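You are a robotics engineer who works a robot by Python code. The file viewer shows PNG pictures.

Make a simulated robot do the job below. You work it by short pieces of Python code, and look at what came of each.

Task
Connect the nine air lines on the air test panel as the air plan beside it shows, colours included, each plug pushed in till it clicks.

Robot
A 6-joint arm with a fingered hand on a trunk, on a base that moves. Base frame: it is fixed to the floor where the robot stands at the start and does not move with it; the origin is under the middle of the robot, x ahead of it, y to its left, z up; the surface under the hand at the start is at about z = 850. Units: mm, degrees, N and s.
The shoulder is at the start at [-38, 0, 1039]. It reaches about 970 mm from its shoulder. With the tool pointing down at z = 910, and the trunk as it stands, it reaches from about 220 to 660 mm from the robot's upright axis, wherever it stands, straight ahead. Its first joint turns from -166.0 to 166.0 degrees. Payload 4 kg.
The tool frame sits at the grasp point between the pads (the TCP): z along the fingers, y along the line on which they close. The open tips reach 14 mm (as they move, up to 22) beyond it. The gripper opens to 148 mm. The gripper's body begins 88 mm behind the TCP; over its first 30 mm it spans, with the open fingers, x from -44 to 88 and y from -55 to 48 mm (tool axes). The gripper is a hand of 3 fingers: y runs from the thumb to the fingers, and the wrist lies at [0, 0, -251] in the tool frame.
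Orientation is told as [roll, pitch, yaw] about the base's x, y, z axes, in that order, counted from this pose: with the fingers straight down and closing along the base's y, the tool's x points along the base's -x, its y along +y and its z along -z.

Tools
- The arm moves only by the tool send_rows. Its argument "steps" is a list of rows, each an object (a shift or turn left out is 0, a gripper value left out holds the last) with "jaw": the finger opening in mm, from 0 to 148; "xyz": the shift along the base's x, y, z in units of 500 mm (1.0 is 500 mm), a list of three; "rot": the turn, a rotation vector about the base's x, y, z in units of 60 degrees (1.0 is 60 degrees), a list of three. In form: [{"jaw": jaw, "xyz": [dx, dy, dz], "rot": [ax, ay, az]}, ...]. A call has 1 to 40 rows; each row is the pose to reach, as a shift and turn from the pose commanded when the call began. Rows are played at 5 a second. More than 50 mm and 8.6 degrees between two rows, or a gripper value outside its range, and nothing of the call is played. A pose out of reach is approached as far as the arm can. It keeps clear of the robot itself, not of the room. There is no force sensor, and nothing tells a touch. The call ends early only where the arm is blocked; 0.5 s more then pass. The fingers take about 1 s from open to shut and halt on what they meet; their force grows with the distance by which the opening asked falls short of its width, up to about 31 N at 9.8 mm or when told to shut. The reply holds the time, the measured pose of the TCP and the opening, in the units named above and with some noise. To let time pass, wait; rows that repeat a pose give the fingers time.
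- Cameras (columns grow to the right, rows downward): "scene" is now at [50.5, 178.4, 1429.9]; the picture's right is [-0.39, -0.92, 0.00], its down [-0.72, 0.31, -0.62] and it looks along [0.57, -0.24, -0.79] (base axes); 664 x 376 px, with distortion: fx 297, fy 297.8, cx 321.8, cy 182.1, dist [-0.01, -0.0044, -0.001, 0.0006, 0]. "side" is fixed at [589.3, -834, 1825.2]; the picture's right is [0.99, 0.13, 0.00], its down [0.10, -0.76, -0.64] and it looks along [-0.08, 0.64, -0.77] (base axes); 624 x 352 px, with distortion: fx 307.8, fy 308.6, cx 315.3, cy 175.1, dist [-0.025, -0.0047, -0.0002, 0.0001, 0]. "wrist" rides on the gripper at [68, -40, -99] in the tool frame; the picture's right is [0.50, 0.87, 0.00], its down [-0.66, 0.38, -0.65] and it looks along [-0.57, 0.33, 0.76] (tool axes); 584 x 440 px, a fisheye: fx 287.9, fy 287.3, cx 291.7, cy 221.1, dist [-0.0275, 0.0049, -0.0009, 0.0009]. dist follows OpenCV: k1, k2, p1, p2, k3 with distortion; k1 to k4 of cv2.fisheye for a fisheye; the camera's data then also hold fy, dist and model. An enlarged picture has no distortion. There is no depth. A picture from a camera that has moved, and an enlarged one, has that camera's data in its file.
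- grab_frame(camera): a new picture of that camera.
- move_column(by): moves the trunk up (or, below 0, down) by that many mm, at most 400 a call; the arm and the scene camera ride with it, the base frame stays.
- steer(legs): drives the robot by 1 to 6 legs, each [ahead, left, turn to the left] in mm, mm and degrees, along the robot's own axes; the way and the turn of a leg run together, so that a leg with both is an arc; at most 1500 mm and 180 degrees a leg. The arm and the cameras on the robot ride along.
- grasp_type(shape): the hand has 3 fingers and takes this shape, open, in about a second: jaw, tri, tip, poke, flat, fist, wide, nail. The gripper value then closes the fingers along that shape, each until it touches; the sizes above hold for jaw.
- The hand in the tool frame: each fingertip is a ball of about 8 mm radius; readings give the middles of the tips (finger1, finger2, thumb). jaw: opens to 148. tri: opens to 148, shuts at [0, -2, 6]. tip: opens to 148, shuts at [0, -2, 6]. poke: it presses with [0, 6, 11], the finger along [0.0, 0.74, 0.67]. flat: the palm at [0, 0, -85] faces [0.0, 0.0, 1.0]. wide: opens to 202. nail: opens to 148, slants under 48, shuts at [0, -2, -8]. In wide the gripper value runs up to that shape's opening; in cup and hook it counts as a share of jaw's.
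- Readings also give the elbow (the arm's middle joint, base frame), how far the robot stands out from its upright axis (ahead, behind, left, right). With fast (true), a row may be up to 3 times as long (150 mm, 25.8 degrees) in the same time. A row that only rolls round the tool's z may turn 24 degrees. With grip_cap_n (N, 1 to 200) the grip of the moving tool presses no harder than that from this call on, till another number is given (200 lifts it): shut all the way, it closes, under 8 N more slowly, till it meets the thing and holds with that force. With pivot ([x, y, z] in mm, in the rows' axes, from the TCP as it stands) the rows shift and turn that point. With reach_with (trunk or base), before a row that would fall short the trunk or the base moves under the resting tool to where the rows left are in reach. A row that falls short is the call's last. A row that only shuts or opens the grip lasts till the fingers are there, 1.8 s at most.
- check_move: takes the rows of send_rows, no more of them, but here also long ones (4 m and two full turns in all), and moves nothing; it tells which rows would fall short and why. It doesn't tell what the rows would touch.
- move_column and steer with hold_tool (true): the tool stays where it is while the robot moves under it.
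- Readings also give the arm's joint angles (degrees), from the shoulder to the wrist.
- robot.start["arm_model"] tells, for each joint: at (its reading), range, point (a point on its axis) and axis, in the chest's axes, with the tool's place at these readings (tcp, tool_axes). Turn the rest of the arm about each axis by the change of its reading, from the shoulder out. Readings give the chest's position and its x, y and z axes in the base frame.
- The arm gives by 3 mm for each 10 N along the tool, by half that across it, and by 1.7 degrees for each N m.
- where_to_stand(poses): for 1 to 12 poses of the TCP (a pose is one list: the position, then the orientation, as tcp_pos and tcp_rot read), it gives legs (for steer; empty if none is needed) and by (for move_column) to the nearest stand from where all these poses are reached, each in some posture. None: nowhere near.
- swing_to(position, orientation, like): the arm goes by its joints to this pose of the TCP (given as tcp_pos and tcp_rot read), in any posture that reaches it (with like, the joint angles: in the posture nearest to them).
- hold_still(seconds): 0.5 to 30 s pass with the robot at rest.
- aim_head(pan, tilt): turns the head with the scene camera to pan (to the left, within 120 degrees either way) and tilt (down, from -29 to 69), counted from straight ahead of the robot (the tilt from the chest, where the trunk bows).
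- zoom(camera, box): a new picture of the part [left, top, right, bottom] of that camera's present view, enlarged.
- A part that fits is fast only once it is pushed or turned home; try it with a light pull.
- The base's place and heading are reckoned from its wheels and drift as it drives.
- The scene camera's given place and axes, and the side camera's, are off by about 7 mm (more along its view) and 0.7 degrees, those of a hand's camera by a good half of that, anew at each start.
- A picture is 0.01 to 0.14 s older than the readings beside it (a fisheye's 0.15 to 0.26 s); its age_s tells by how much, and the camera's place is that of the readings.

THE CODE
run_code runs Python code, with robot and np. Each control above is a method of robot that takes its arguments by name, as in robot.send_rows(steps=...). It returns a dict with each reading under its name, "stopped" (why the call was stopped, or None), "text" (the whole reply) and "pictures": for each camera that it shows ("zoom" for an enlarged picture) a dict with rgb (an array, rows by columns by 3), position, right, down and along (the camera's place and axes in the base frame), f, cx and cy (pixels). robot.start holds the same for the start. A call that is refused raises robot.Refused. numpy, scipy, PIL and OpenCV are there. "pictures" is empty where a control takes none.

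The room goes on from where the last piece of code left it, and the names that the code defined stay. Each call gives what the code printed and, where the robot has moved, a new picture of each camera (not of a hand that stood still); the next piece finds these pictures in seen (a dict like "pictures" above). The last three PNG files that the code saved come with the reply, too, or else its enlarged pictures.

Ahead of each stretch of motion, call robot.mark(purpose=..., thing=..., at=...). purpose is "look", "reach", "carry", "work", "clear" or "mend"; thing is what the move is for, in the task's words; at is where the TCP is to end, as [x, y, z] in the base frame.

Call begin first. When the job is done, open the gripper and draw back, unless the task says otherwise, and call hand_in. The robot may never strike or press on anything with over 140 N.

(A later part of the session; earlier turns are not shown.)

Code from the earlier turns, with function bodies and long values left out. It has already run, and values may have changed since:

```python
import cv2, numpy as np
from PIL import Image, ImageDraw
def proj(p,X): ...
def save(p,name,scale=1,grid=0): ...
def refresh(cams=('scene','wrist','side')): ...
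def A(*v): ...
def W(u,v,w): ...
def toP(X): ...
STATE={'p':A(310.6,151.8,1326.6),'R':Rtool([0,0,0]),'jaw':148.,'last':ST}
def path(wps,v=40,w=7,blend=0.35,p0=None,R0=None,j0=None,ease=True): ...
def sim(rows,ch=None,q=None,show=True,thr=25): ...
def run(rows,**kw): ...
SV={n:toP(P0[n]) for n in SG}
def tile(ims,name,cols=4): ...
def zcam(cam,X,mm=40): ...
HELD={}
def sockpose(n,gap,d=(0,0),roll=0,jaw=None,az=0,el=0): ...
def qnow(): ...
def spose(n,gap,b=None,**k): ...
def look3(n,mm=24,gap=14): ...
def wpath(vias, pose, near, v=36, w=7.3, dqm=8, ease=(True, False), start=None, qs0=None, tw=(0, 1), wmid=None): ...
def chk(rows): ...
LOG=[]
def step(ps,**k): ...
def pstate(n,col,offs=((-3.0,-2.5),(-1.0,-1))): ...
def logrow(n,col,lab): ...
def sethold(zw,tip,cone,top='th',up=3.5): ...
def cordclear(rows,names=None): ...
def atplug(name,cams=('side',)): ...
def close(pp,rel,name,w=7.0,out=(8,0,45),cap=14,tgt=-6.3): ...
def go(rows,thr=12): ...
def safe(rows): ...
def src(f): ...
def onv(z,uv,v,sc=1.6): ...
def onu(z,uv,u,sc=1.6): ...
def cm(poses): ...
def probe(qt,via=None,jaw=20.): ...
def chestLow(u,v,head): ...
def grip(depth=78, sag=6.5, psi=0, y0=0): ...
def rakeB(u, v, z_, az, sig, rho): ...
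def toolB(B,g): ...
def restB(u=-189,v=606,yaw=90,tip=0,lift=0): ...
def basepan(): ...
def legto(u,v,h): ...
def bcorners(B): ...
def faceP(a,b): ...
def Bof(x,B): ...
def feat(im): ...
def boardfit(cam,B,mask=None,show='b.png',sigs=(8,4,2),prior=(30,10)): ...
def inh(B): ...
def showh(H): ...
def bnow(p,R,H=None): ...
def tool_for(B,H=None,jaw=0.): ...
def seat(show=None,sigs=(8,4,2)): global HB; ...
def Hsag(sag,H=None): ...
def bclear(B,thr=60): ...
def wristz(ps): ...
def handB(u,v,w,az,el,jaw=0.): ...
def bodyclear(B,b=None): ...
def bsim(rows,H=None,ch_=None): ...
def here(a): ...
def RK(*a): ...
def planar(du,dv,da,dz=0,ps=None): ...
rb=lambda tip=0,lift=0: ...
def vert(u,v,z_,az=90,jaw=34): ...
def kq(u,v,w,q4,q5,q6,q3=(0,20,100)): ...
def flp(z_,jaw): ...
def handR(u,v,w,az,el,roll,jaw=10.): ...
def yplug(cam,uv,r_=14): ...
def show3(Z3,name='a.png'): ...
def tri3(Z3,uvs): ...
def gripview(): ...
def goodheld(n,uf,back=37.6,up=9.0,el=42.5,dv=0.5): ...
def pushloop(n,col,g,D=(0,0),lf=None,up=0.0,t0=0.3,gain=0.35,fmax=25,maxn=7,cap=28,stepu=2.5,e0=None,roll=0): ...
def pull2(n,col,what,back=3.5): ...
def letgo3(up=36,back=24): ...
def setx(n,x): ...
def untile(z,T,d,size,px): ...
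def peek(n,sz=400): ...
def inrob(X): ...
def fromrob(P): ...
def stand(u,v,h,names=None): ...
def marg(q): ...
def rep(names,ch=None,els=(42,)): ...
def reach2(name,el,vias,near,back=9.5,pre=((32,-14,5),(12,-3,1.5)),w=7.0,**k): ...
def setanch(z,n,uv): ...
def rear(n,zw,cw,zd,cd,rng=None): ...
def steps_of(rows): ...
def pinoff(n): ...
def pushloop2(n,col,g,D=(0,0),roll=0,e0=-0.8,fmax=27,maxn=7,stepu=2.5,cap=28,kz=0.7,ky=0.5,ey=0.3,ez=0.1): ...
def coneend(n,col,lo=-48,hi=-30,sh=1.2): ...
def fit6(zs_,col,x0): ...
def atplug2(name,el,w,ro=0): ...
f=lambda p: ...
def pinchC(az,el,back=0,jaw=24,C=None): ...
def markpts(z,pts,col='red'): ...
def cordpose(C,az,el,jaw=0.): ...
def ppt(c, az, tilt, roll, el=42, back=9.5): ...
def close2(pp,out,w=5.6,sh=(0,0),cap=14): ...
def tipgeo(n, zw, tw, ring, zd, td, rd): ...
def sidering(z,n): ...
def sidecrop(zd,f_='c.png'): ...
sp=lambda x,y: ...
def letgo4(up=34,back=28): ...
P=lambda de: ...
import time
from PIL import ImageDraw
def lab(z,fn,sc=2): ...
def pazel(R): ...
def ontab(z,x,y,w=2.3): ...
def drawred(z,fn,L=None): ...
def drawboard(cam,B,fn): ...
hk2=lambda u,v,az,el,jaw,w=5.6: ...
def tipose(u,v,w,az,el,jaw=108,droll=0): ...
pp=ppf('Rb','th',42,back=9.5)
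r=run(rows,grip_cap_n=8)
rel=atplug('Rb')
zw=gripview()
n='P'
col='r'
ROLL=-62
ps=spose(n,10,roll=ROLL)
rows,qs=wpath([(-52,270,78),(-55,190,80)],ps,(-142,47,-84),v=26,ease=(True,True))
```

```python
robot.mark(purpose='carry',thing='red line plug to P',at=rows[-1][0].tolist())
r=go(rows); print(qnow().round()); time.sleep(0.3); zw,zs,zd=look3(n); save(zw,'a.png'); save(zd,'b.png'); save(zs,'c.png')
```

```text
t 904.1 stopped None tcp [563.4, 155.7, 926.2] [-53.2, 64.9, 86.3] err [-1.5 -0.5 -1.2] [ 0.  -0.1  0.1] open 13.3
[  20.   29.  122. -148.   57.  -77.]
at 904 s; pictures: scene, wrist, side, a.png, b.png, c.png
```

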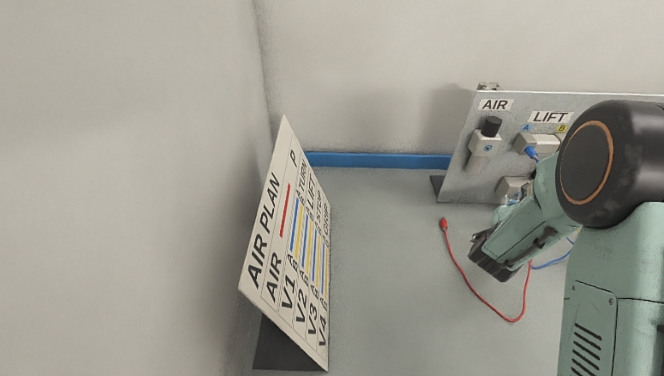

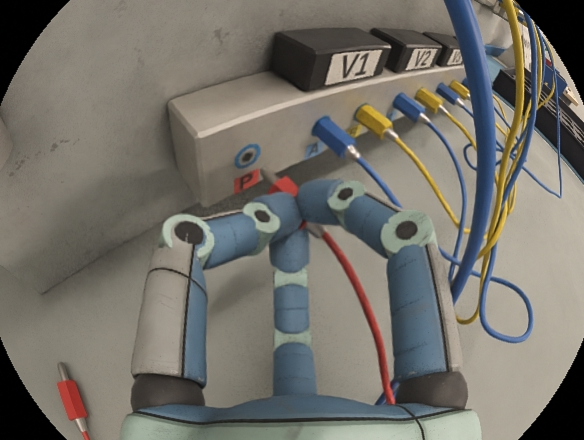

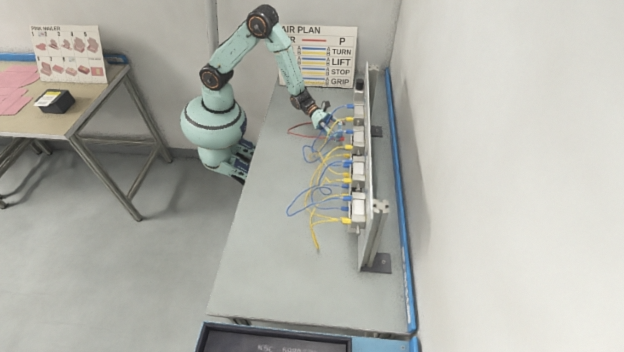

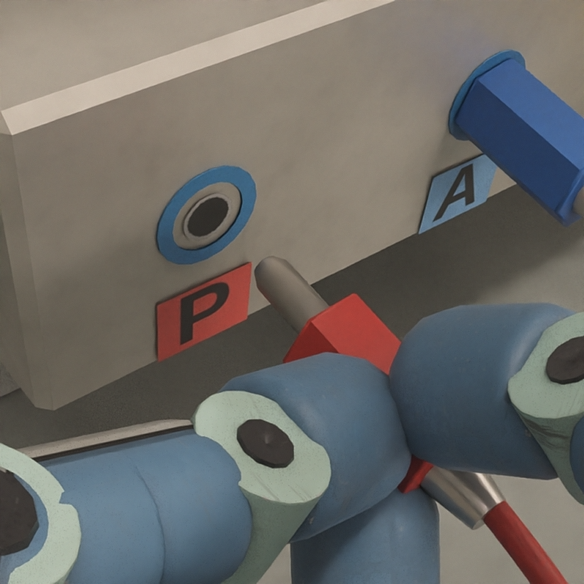

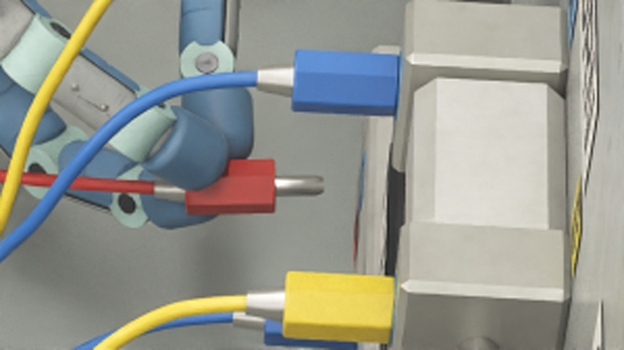

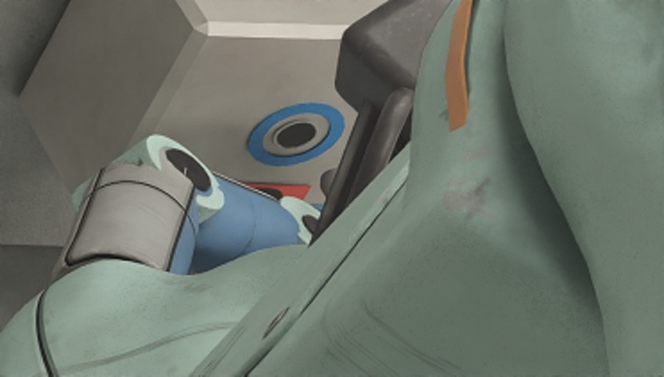

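```python
Image.fromarray(zd['rgb']).crop((140,130,400,260)).resize((1300,650),Image.LANCZOS).save('c.png')
rd=sidering(zd,n); print(rd)
tipgeo(n,zw,(266,268),(205.5,215),zd,(323.5,185.5),rd)
x=align2(n,col,zw,(266,268),(488,509),None,None,None,zd,(323.5,185.5),(155,191),upd=False); print(x)
```

```text
ring y 153 208 model [363.1 182.8]
(np.float64(361.95778197857595), np.float64(180.5))
tip [-11.4  -2.1  -1.3] miss [0.5 0.5] rays [array([ 0.5, -0.5, -0.7]), array([ 0. ,  0.7, -0.7])]
wrist ring shift [-0.3 -0.6  0.1] dia 17.3
side tilt -4.9 q 1.0
tip rel. socket [-11.4  -2.1  -1.4] az 2.4 el -4.6; side shift 1.0 -0.1 wrist range 0.9 res 3.8 | model [-11.   -1.2  -1.6] 0.2 -0.0
[-11.4  -2.1  -1.4   2.4  -4.6   1.    0.9  -0.1]
at 904 s; pictures: c.png, al.png
```

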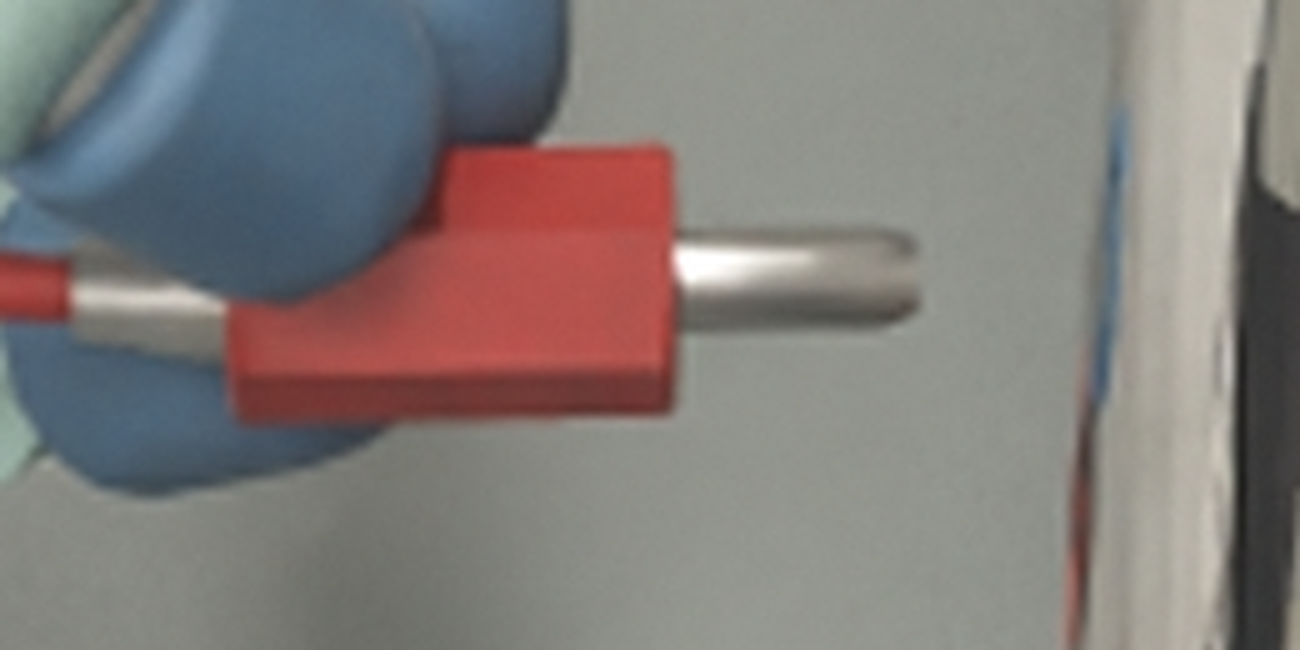

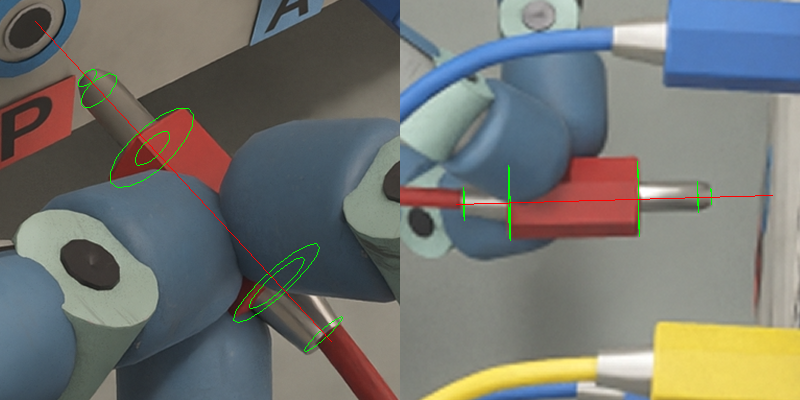

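```python
setx(n,(-11.4,-2.1,-1.35,2.4,-4.6))
ps=sockpose(n,2.5,jaw=8,roll=ROLL); rows=path([ps],v=5,w=3,ease=False); print(len(rows)); sim(rows)
run(rows); time.sleep(0.3); zw,zs,zd=look3(n); save(zw,'a.png'); Image.fromarray(zd['rgb']).crop((140,130,400,260)).resize((1300,650),Image.LANCZOS).save('c.png'); rd=sidering(zd,n)
```

```text
3
3 rows; ik err 0.0 max dq 3 limit margin 19 min|q5| 47 q [  19.    26.9  118.  -138.7   47.4  -85. ] [(17, 'tip-manif', 2), (18, 'finger-manif', 2)]
t 905.1 stopped None tcp [574.4, 160.3, 933.5] [-42.1, 62.3, 93.9] err [-0.1  0.2  1.2] [-0.2 -0.   0. ] open 12.4
ring y 153 208 model [363.1 182.8]
at 905 s; pictures: scene, wrist, side, a.png, c.png
```

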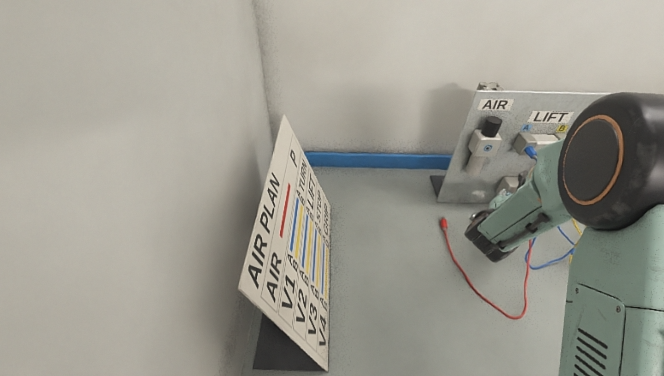

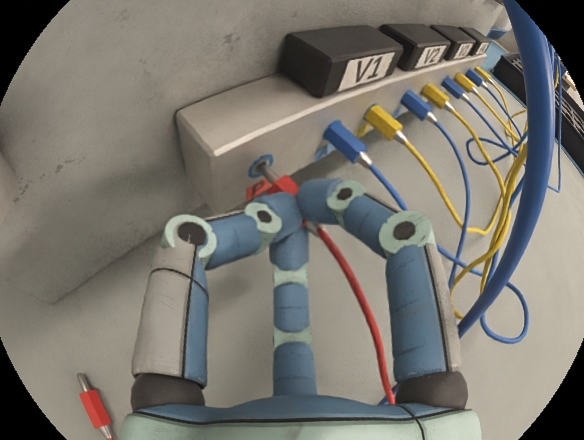

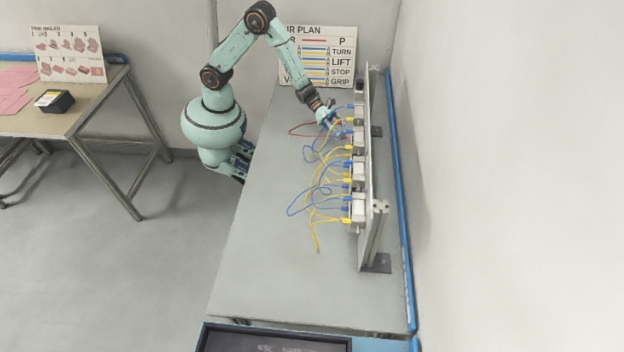

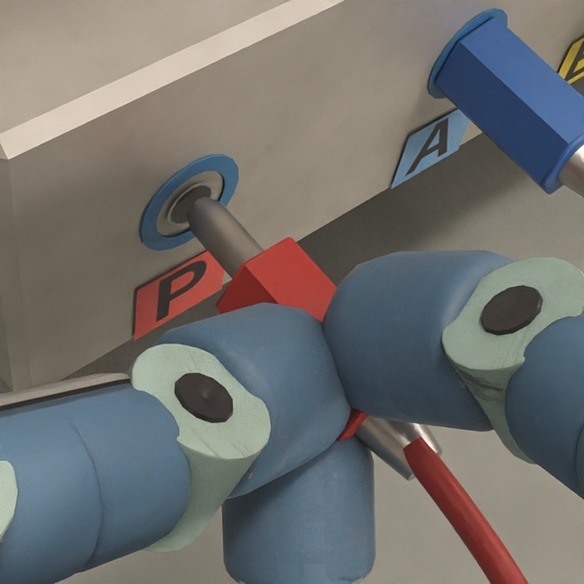

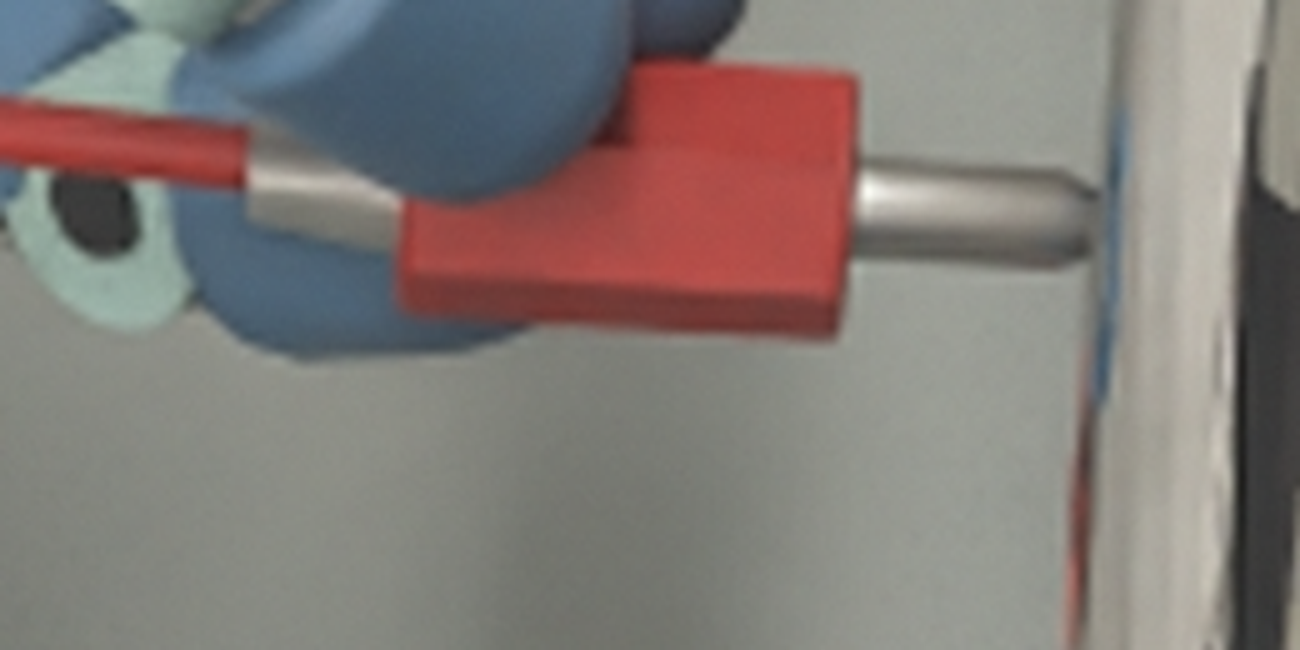

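```python
tipgeo(n,zw,(199,208),(189,202),zd,(359,174),(rd[0],181.0))
x=align2(n,col,zw,(199,208),(424,462),None,None,None,zd,(359,174),(189,163.5),upd=False); print(x)
```

```text
tip [-1.7  0.5  1.7] miss [0.8 0.8] rays [array([ 0.5, -0.4, -0.8]), array([ 0. ,  0.7, -0.7])]
wrist no ring: stored shift
side tilt -0.8 q 1.0
tip rel. socket [-2.1  1.1  1.3] az -0.7 el -0.9; side shift 1.0 -0.3 wrist range 1.7 res 3.9 | model [-3.9  1.  -0.4] 0.2 0.0
[-2.1  1.1  1.3 -0.7 -0.9  1.   1.7 -0.3]
at 905 s; pictures: al.png
```

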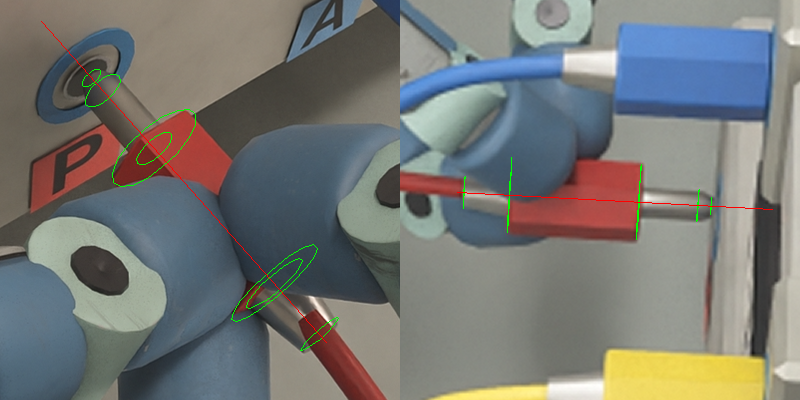

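```python
setx(n,(-1.7,0.8,1.5,-0.4,-0.6))
ps=sockpose(n,0.0,jaw=8,roll=ROLL)
robot.mark(purpose='work',thing='push red plug into P',at=sockpose(n,-16,roll=ROLL)[0].tolist())
run([ps]); time.sleep(0.3); zw,zs,zd=look3(n); Image.fromarray(zd['rgb']).crop((140,130,400,260)).resize((1300,650),Image.LANCZOS).save('c.png')
uv=proj(zw,np.array([W(*SV[n])]))[0]; Image.fromarray(zw['rgb']).crop((int(uv[0]-70),int(uv[1]-70),int(uv[0]+130),int(uv[1]+130))).resize((800,800),Image.LANCZOS).save('a.png')
```

```text
t 905.8 stopped None tcp [576.0, 159.2, 932.3] [-41.0, 61.1, 95.4] err [-0.3  0.2  1. ] [ 0.2 -0.1  0.1] open 12.3
at 906 s; pictures: scene, wrist, side, c.png, a.png
```

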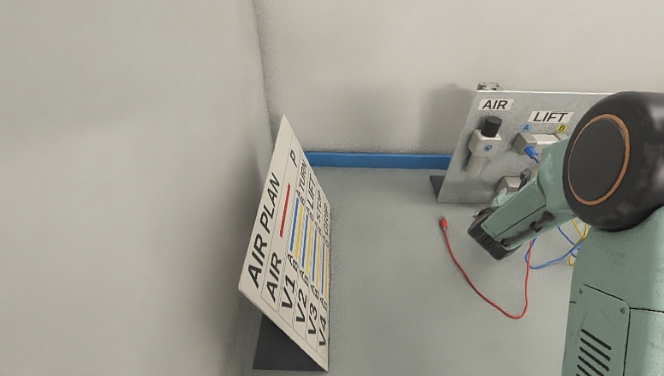

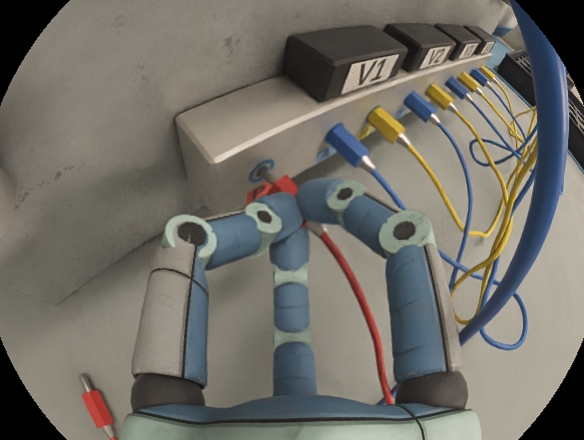

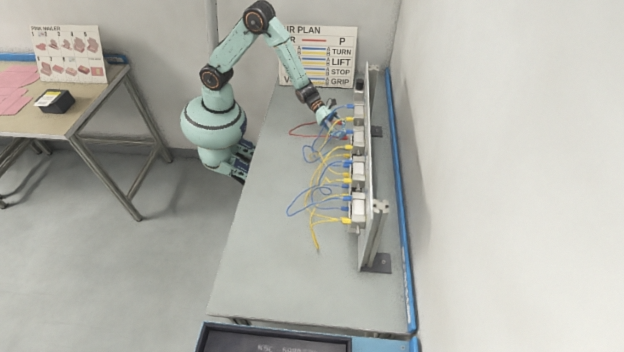

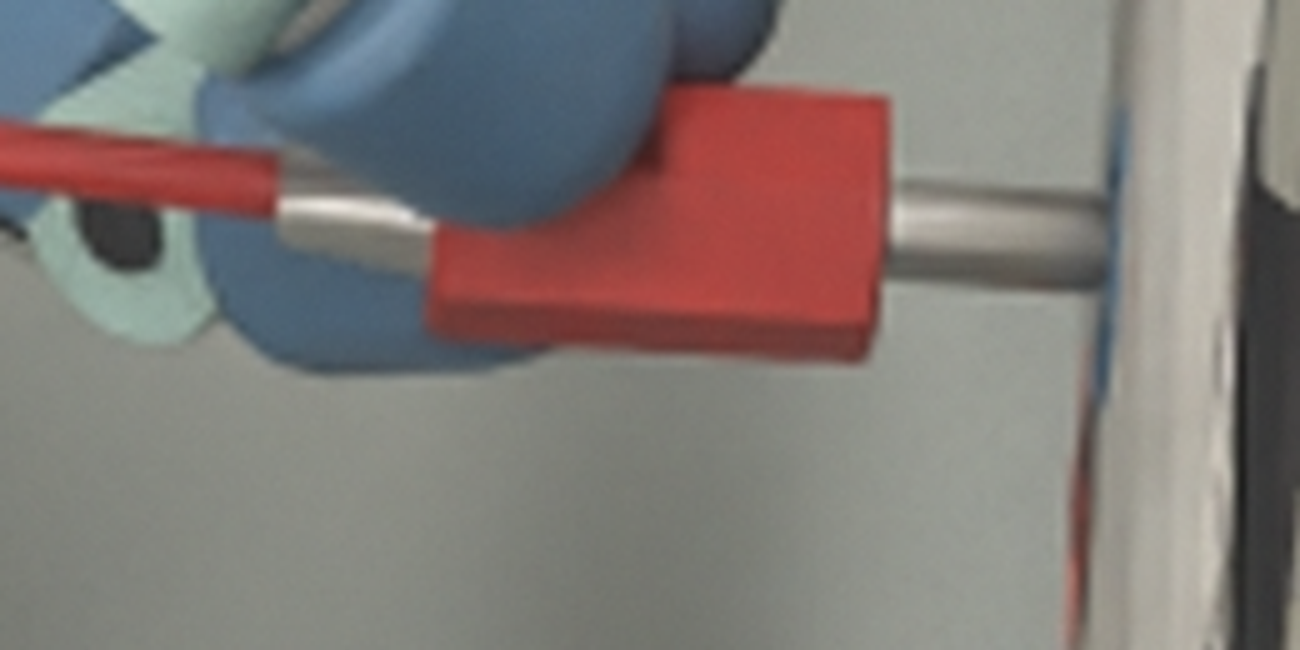

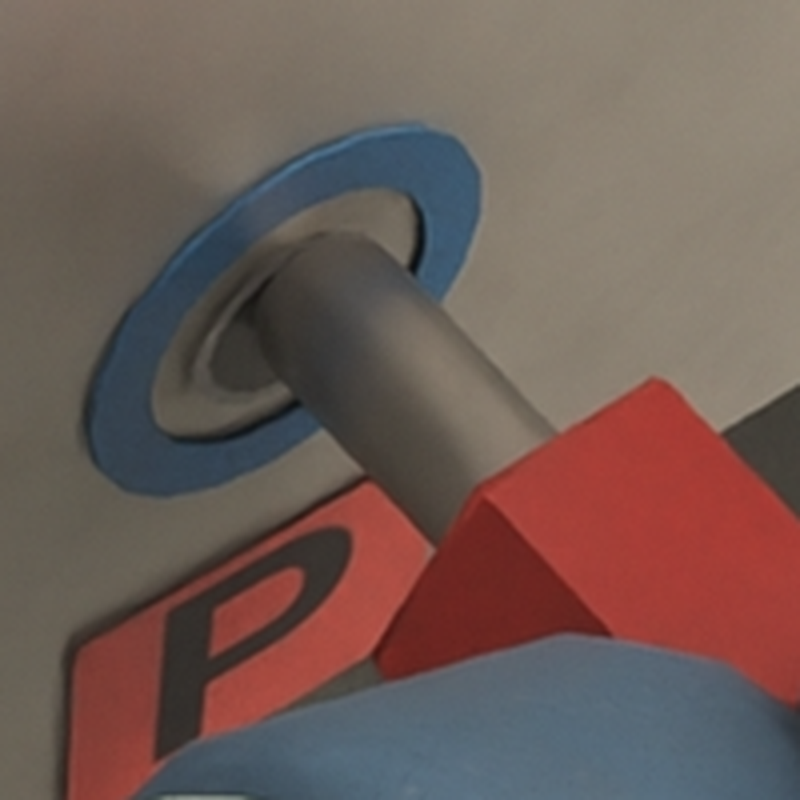

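```python
setx(n,(0.2,-0.45,1.7,0,0))
run([sockpose(n,0.0,jaw=8,roll=ROLL)]); time.sleep(0.3); zw,zs,zd=look3(n); Image.fromarray(zd['rgb']).crop((140,130,400,260)).resize((1300,650),Image.LANCZOS).save('c.png')
uv=proj(zw,np.array([W(*SV[n])]))[0]; Image.fromarray(zw['rgb']).crop((int(uv[0]-70),int(uv[1]-70),int(uv[0]+130),int(uv[1]+130))).resize((800,800),Image.LANCZOS).save('a.png')
print(pstate(n,col)[:3], toP(STATE['p'])-SV[n])
```

```text
t 906.3 stopped None tcp [575.2, 159.9, 929.7] [-41.0, 61.1, 95.4] err [-0.8  0.4  0.1] [ 0.2 -0.1  0.1] open 12.3
(np.float64(-13.862345380818912), np.float64(0.08467321268930661), nan) [-37.3   9.9   5. ]
at 906 s; pictures: scene, wrist, side, c.png, a.png
```

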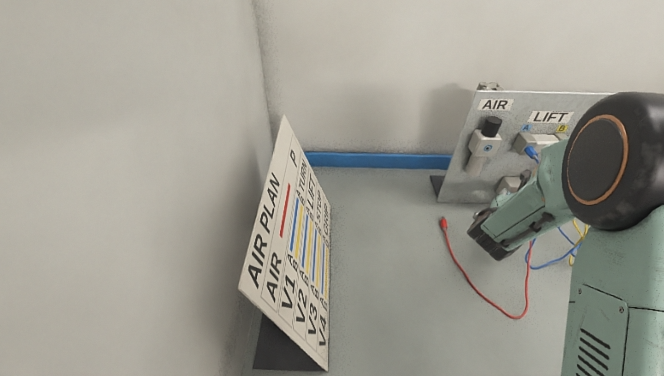

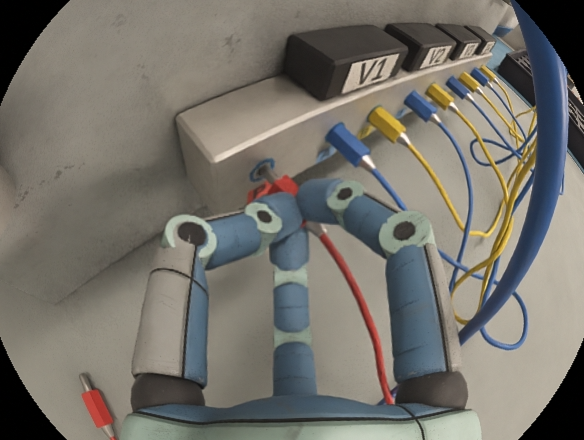

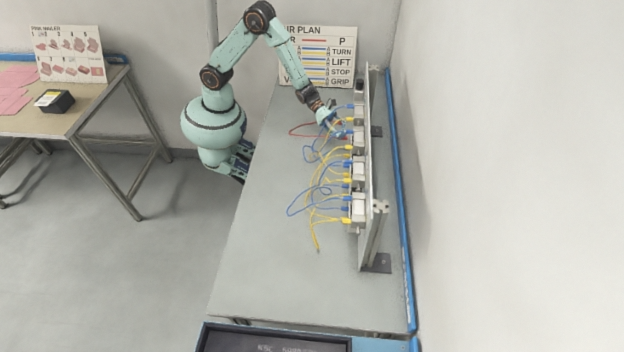

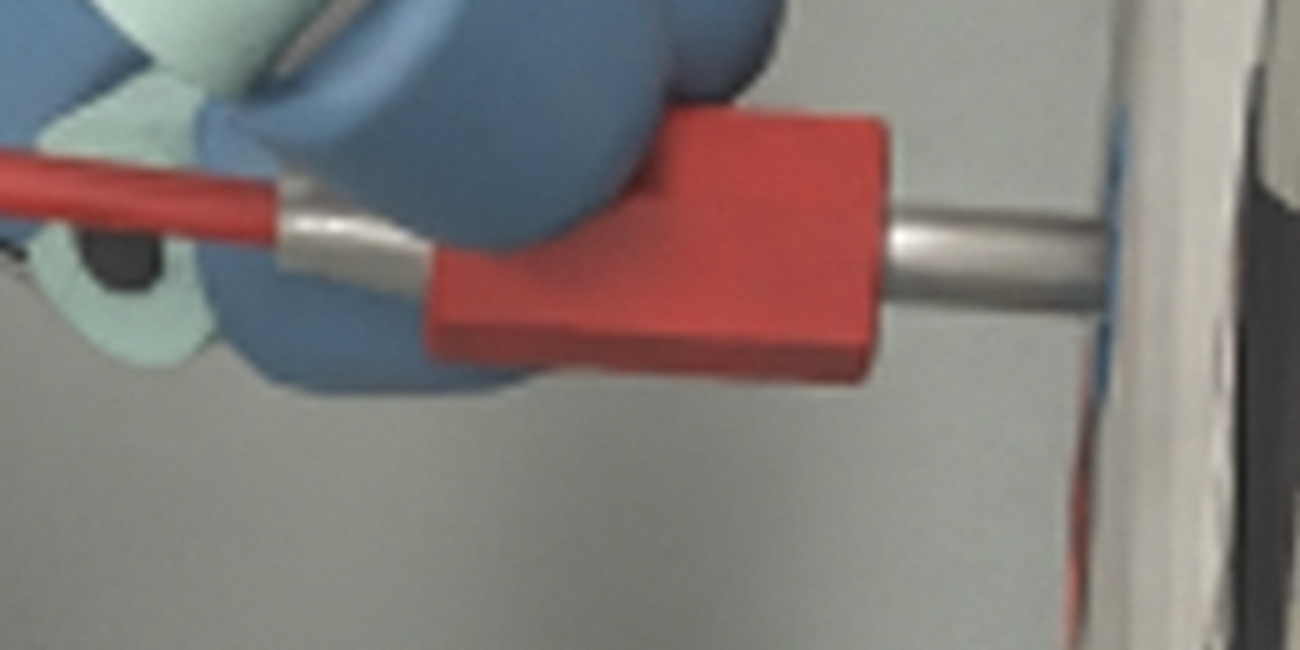

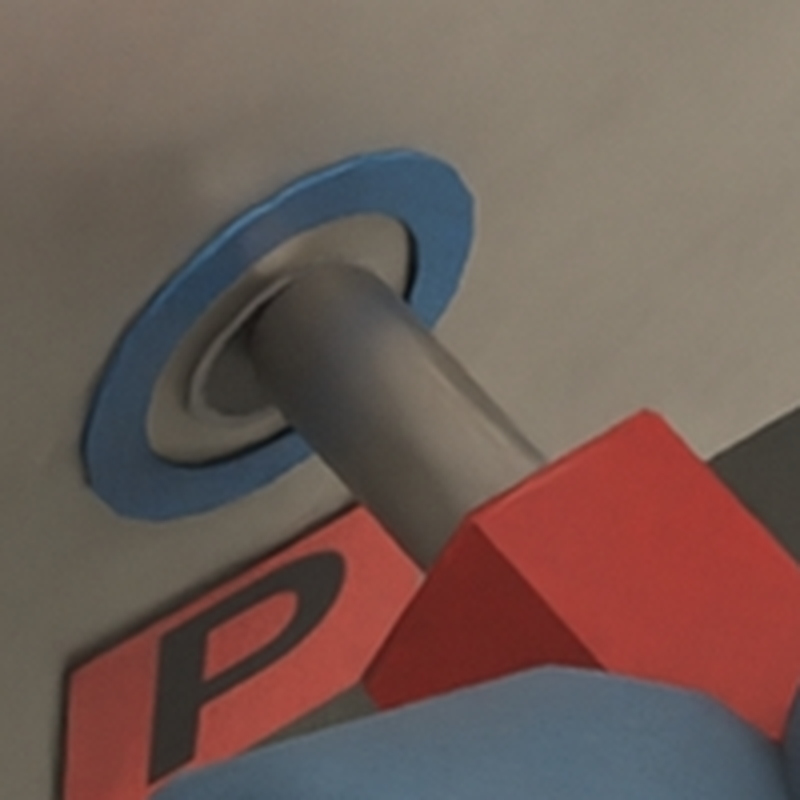

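```python
r=robot.hold_still(seconds=0.5); STATE['last']=r; print(r['t'],r['tcp_pos'])
zw,zs,zd=look3(n); Image.fromarray(zd['rgb']).crop((140,130,400,260)).resize((1300,650),Image.LANCZOS).save('c.png')
uv=proj(zw,np.array([W(*SV[n])]))[0]; Image.fromarray(zw['rgb']).crop((int(uv[0]-70),int(uv[1]-70),int(uv[0]+130),int(uv[1]+130))).resize((800,800),Image.LANCZOS).save('a.png')
```

```text
906.8 [575.1, 160.0, 929.8]
at 907 s; pictures: scene, wrist, side, c.png, a.png
```

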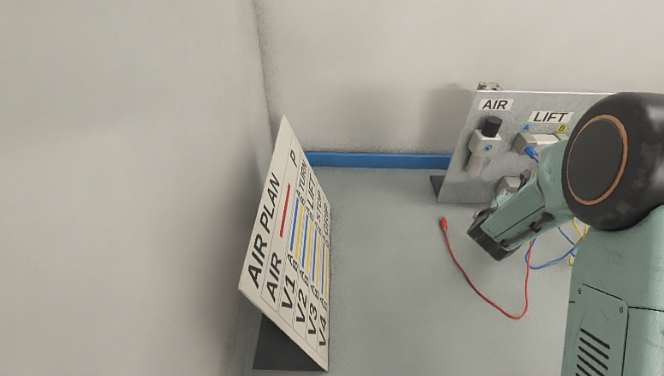

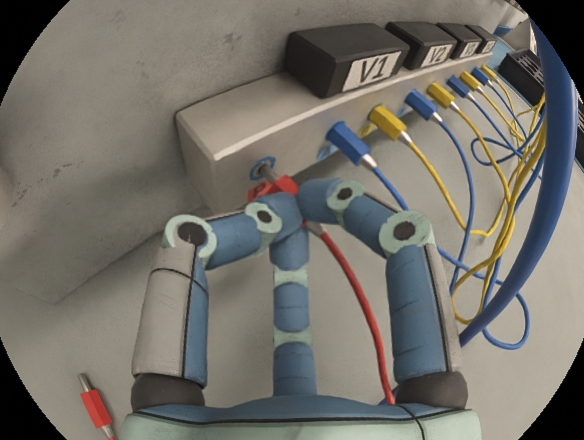

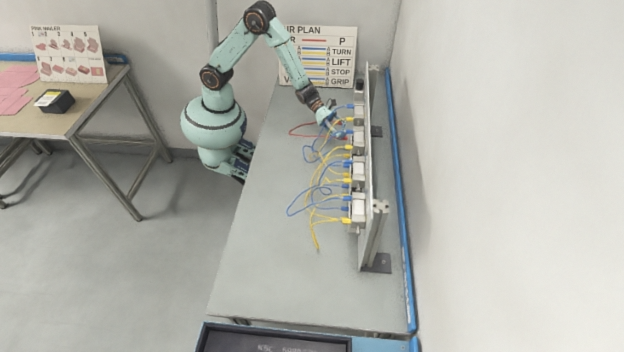

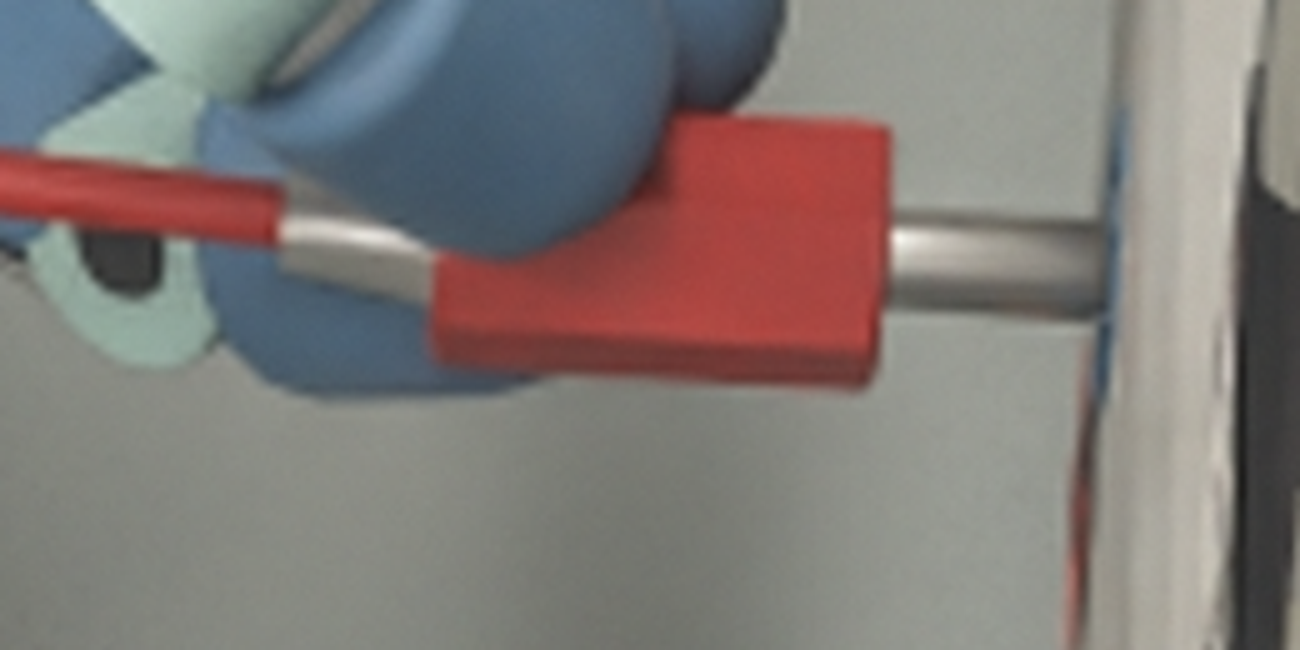

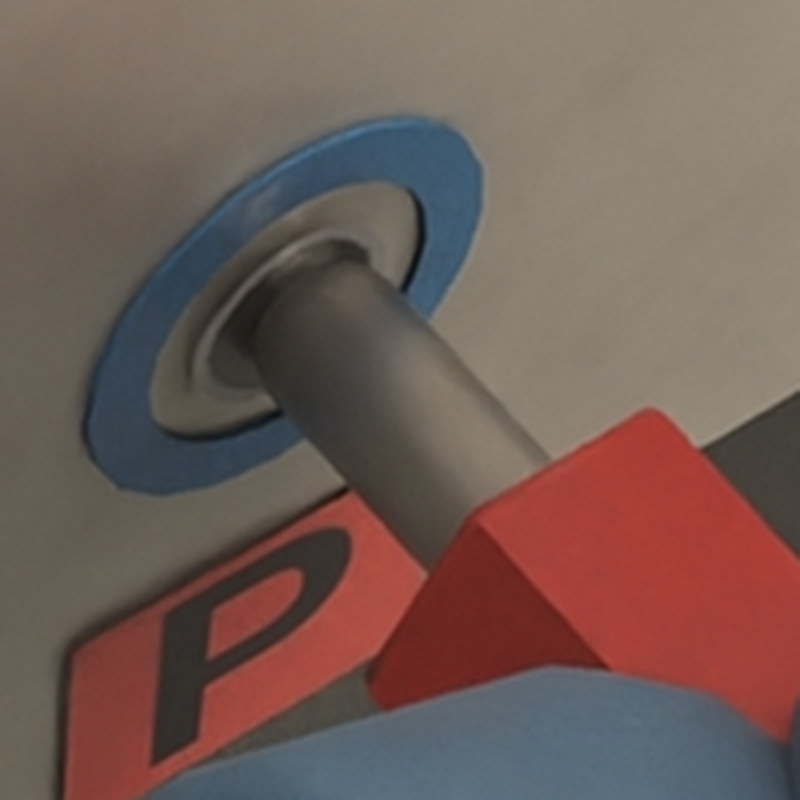

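```python
setx(n,(0.0,-0.6,-0.25,0,0)); LOG.clear()
step(sockpose(n,-4.5,(0.1,0.1),jaw=8,roll=ROLL)); z=logrow(n,col,-4.5)
if LOG[-1][3]>-12.3:
    step(sockpose(n,-9,(0.4,0.3),jaw=8,roll=ROLL)); z=logrow(n,col,-9)
    if -9.5<LOG[-1][3]<-4:
        ok,g,D=pushloop2(n,col,-9,D=(0.9,0.5),roll=ROLL,ey=0.2,ez=0.1,ky=0.7,kz=0.5); print(ok,g,D)
tile([Image.fromarray(l[5]).crop((170,90,450,260)) for l in LOG],'a.png',4); print(coneend(n,col))
```

```text
-4.5 cmd [-32.8  10.6   5.4] err [-1.9  1.3  2.1] hex -11.34 ( 0.2) rear-up   nan deg (edge nan q 0.0) [ 1.7  2.4 -5.2]
    -9 cmd [-28.3  10.9   5.6] err [-2.6 -0.9  1.1] hex  -7.72 ( 0.1) rear-up   1.2 deg (edge -7.3 q 1.0) [ 3.3  2.4 -5.2]
 -11.5 cmd [-25.8  11.3   5.7] err [-2.7  0.4  1.8] hex  -6.40 ( 0.1) rear-up   nan deg (edge nan q 0.0) [ 3.3  2.4 -3.4]
 -14.0 cmd [-23.3  11.5   6.5] err [-6.   0.4  0.4] hex  -5.90 (-0.0) rear-up  -0.3 deg (edge -7.4 q 1.0) [3.8 4.3 0.2]
 -16.5 cmd [-20.8  11.7   6.7] err [-6.  -0.4 -0.4] hex  -5.34 ( 0.1) rear-up  -0.5 deg (edge -7.3 q 1.0) [ 3.8  4.3 -0.1]
 -19.0 cmd [-18.3  11.4   6.6] err [-7.1 -0.4 -1.1] hex  -4.75 ( 0.1) rear-up  -1.0 deg (edge -7.4 q 1.0) [5.  4.3 1.7]
 -19.0 cmd [-18.3  11.2   6.1] err [-6.9 -0.4  0.4] hex  -4.35 ( 0.1) rear-up   nan deg (edge nan q 0.0) [5.  4.3 1.7]
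 -19.0 cmd [-18.3  10.8   6.3] err [-6.9  0.   0.3] hex  -4.30 ( 0.1) rear-up   nan deg (edge nan q 0.0) [5.  4.3 1.7]
False -19.0 [0.1 1.1]
(np.float64(-39.46), np.float64(-0.8), np.float64(9.5))
at 912 s; pictures: scene, wrist, side, a.png
```

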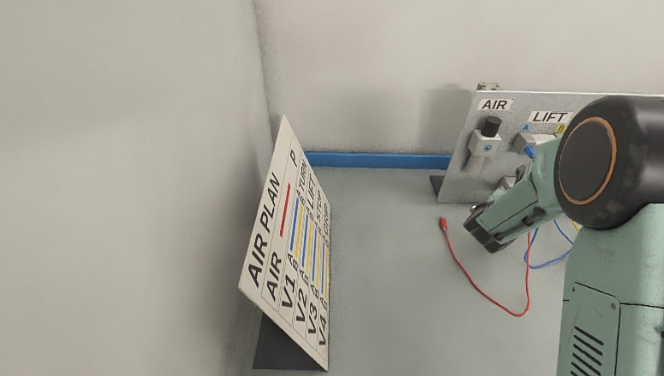

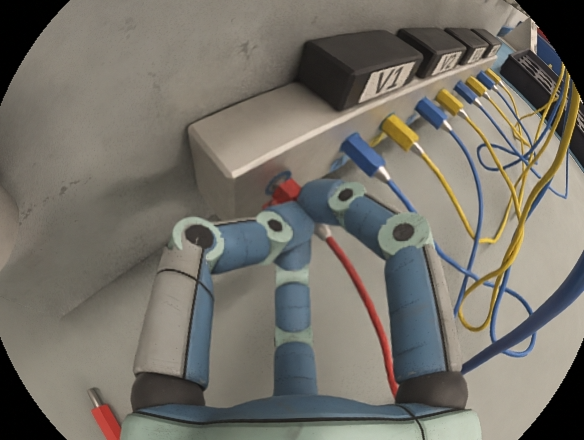

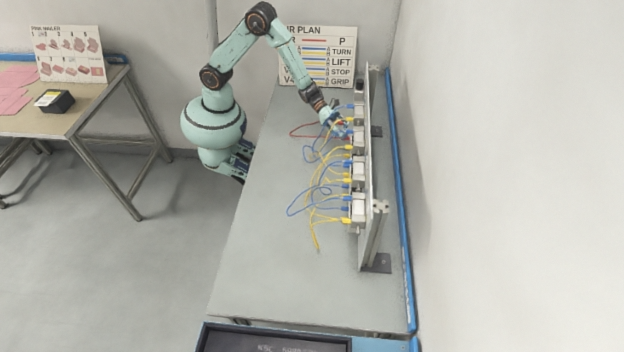

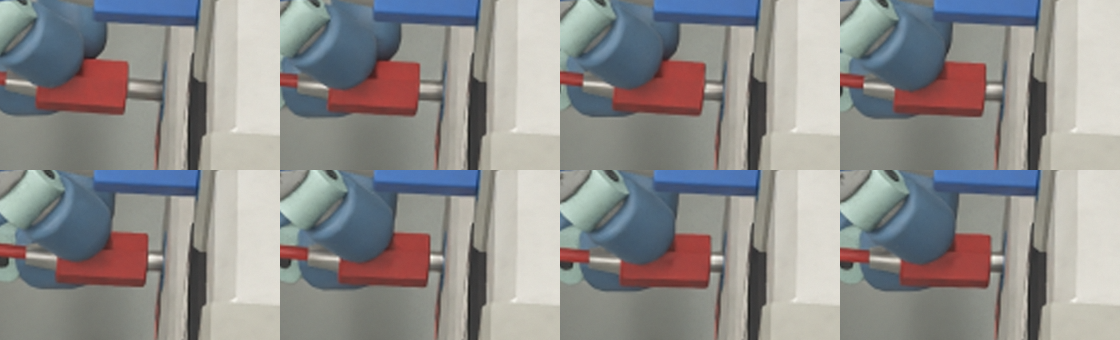

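```python
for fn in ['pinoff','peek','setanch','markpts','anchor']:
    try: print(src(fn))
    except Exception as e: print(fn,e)
refresh(); zw=zcam('wrist',W(*(SV[n]-A(18,0,0))),32)
im=Image.fromarray(zw['rgb']).resize((1168,1168),Image.LANCZOS); dr=ImageDraw.Draw(im)
uv=proj(zw,np.array([W(*(SV[n]+A(u_,0,0))) for u_ in(0,-4.3,-27.5,-39.5)]))*2; print(uv/2)
for x_,y_ in uv: dr.ellipse([x_-3,y_-3,x_+3,y_+3],fill='lime')
im.save('a.png')
```

```text
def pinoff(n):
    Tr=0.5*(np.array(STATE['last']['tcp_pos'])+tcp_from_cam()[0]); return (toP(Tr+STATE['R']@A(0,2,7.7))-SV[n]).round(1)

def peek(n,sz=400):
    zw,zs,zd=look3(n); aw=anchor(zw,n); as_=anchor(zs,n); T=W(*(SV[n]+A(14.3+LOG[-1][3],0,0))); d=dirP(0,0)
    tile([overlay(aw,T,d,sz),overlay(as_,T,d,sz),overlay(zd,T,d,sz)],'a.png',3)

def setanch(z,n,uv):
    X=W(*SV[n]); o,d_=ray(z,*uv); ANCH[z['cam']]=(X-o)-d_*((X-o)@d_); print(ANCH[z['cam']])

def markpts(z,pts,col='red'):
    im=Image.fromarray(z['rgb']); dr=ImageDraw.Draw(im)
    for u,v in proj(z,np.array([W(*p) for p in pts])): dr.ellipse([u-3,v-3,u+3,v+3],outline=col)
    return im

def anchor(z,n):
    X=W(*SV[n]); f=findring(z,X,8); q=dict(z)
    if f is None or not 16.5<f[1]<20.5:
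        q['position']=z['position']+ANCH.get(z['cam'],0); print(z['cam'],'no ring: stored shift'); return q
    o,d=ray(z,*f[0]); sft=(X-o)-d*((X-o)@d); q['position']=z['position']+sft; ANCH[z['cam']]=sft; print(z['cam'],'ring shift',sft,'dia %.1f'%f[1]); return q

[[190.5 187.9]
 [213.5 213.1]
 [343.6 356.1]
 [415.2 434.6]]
at 912 s; pictures: a.png
```

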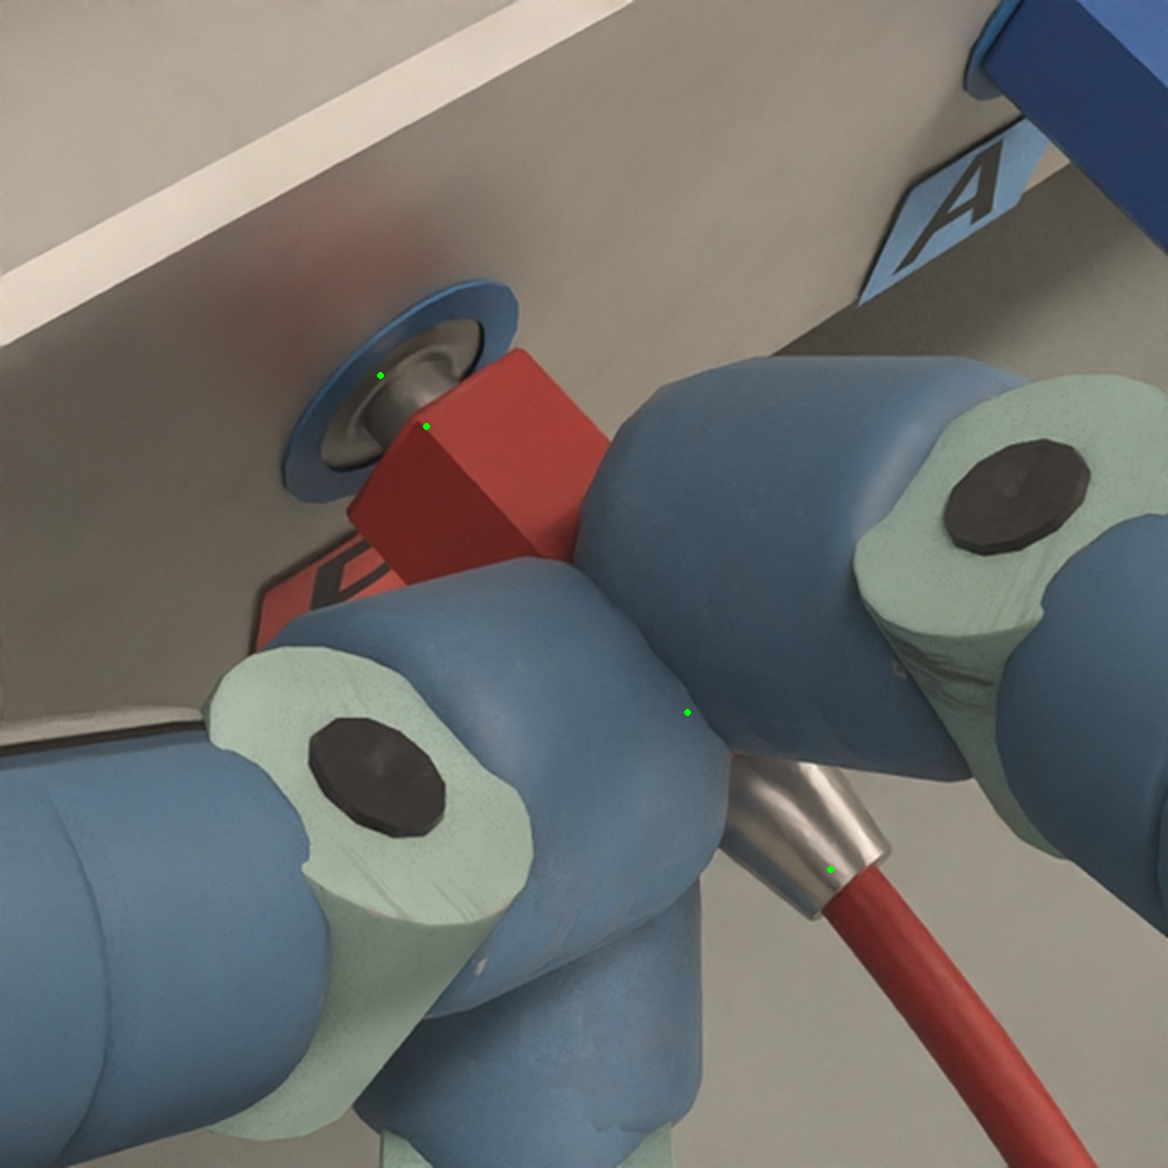

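```python
step(sockpose(n,-20,(1.1,2.3),jaw=2,roll=ROLL),grip_cap_n=30); z=logrow(n,col,-20)
tile([Image.fromarray(l[5]).crop((200,110,420,240)).resize((550,325),Image.LANCZOS) for l in LOG[-2:]],'a.png',2); print(coneend(n,col))
```

```text
-20 cmd [-17.3  11.6   7.6] err [-5.1 -0.3 -1.3] hex  -2.14 ( 0.2) rear-up   nan deg (edge nan q 0.0) [5.  4.3 1.7]
(np.float64(-37.09), np.float64(1.2), np.float64(10.0))
at 912 s; pictures: scene, wrist, side, a.png
```

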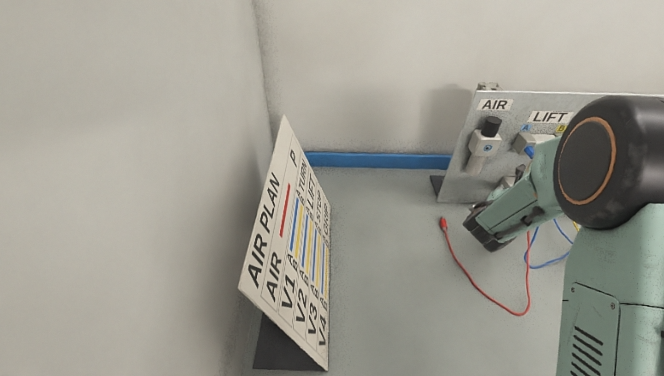

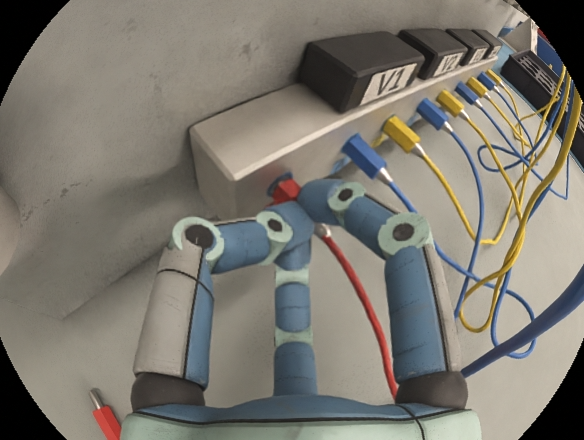

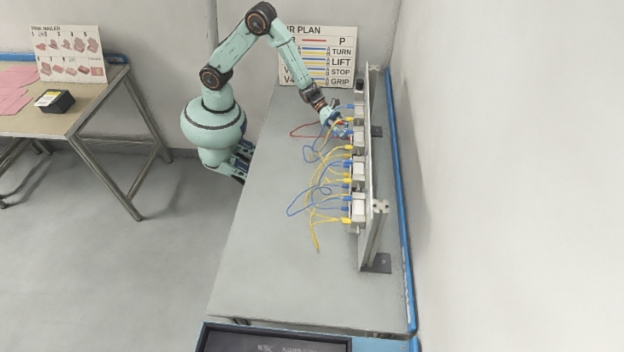

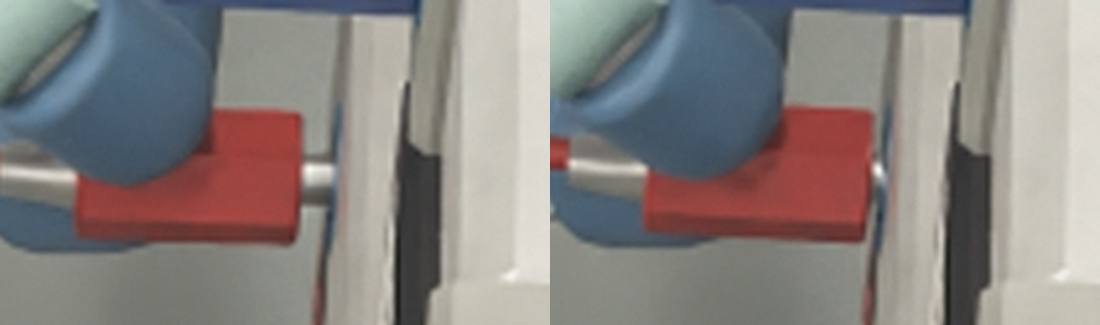

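```python
step(sockpose(n,-22.5,(1.2,2.2),jaw=2,roll=ROLL),grip_cap_n=30); z=logrow(n,col,-22.5); print(coneend(n,col))
tile([Image.fromarray(l[5]).crop((200,110,420,240)).resize((550,325),Image.LANCZOS) for l in LOG[-2:]],'a.png',2)
```

```text
-22.5 cmd [-14.8  11.7   7.5] err [-5.4 -0.8 -1.3] hex  -0.95 ( 0.1) rear-up   2.2 deg (edge -7.2 q 1.0) [4.4 4.3 1.7]
(np.float64(-35.66), np.float64(1.2), np.float64(10.5))
at 912 s; pictures: scene, wrist, side, a.png
```

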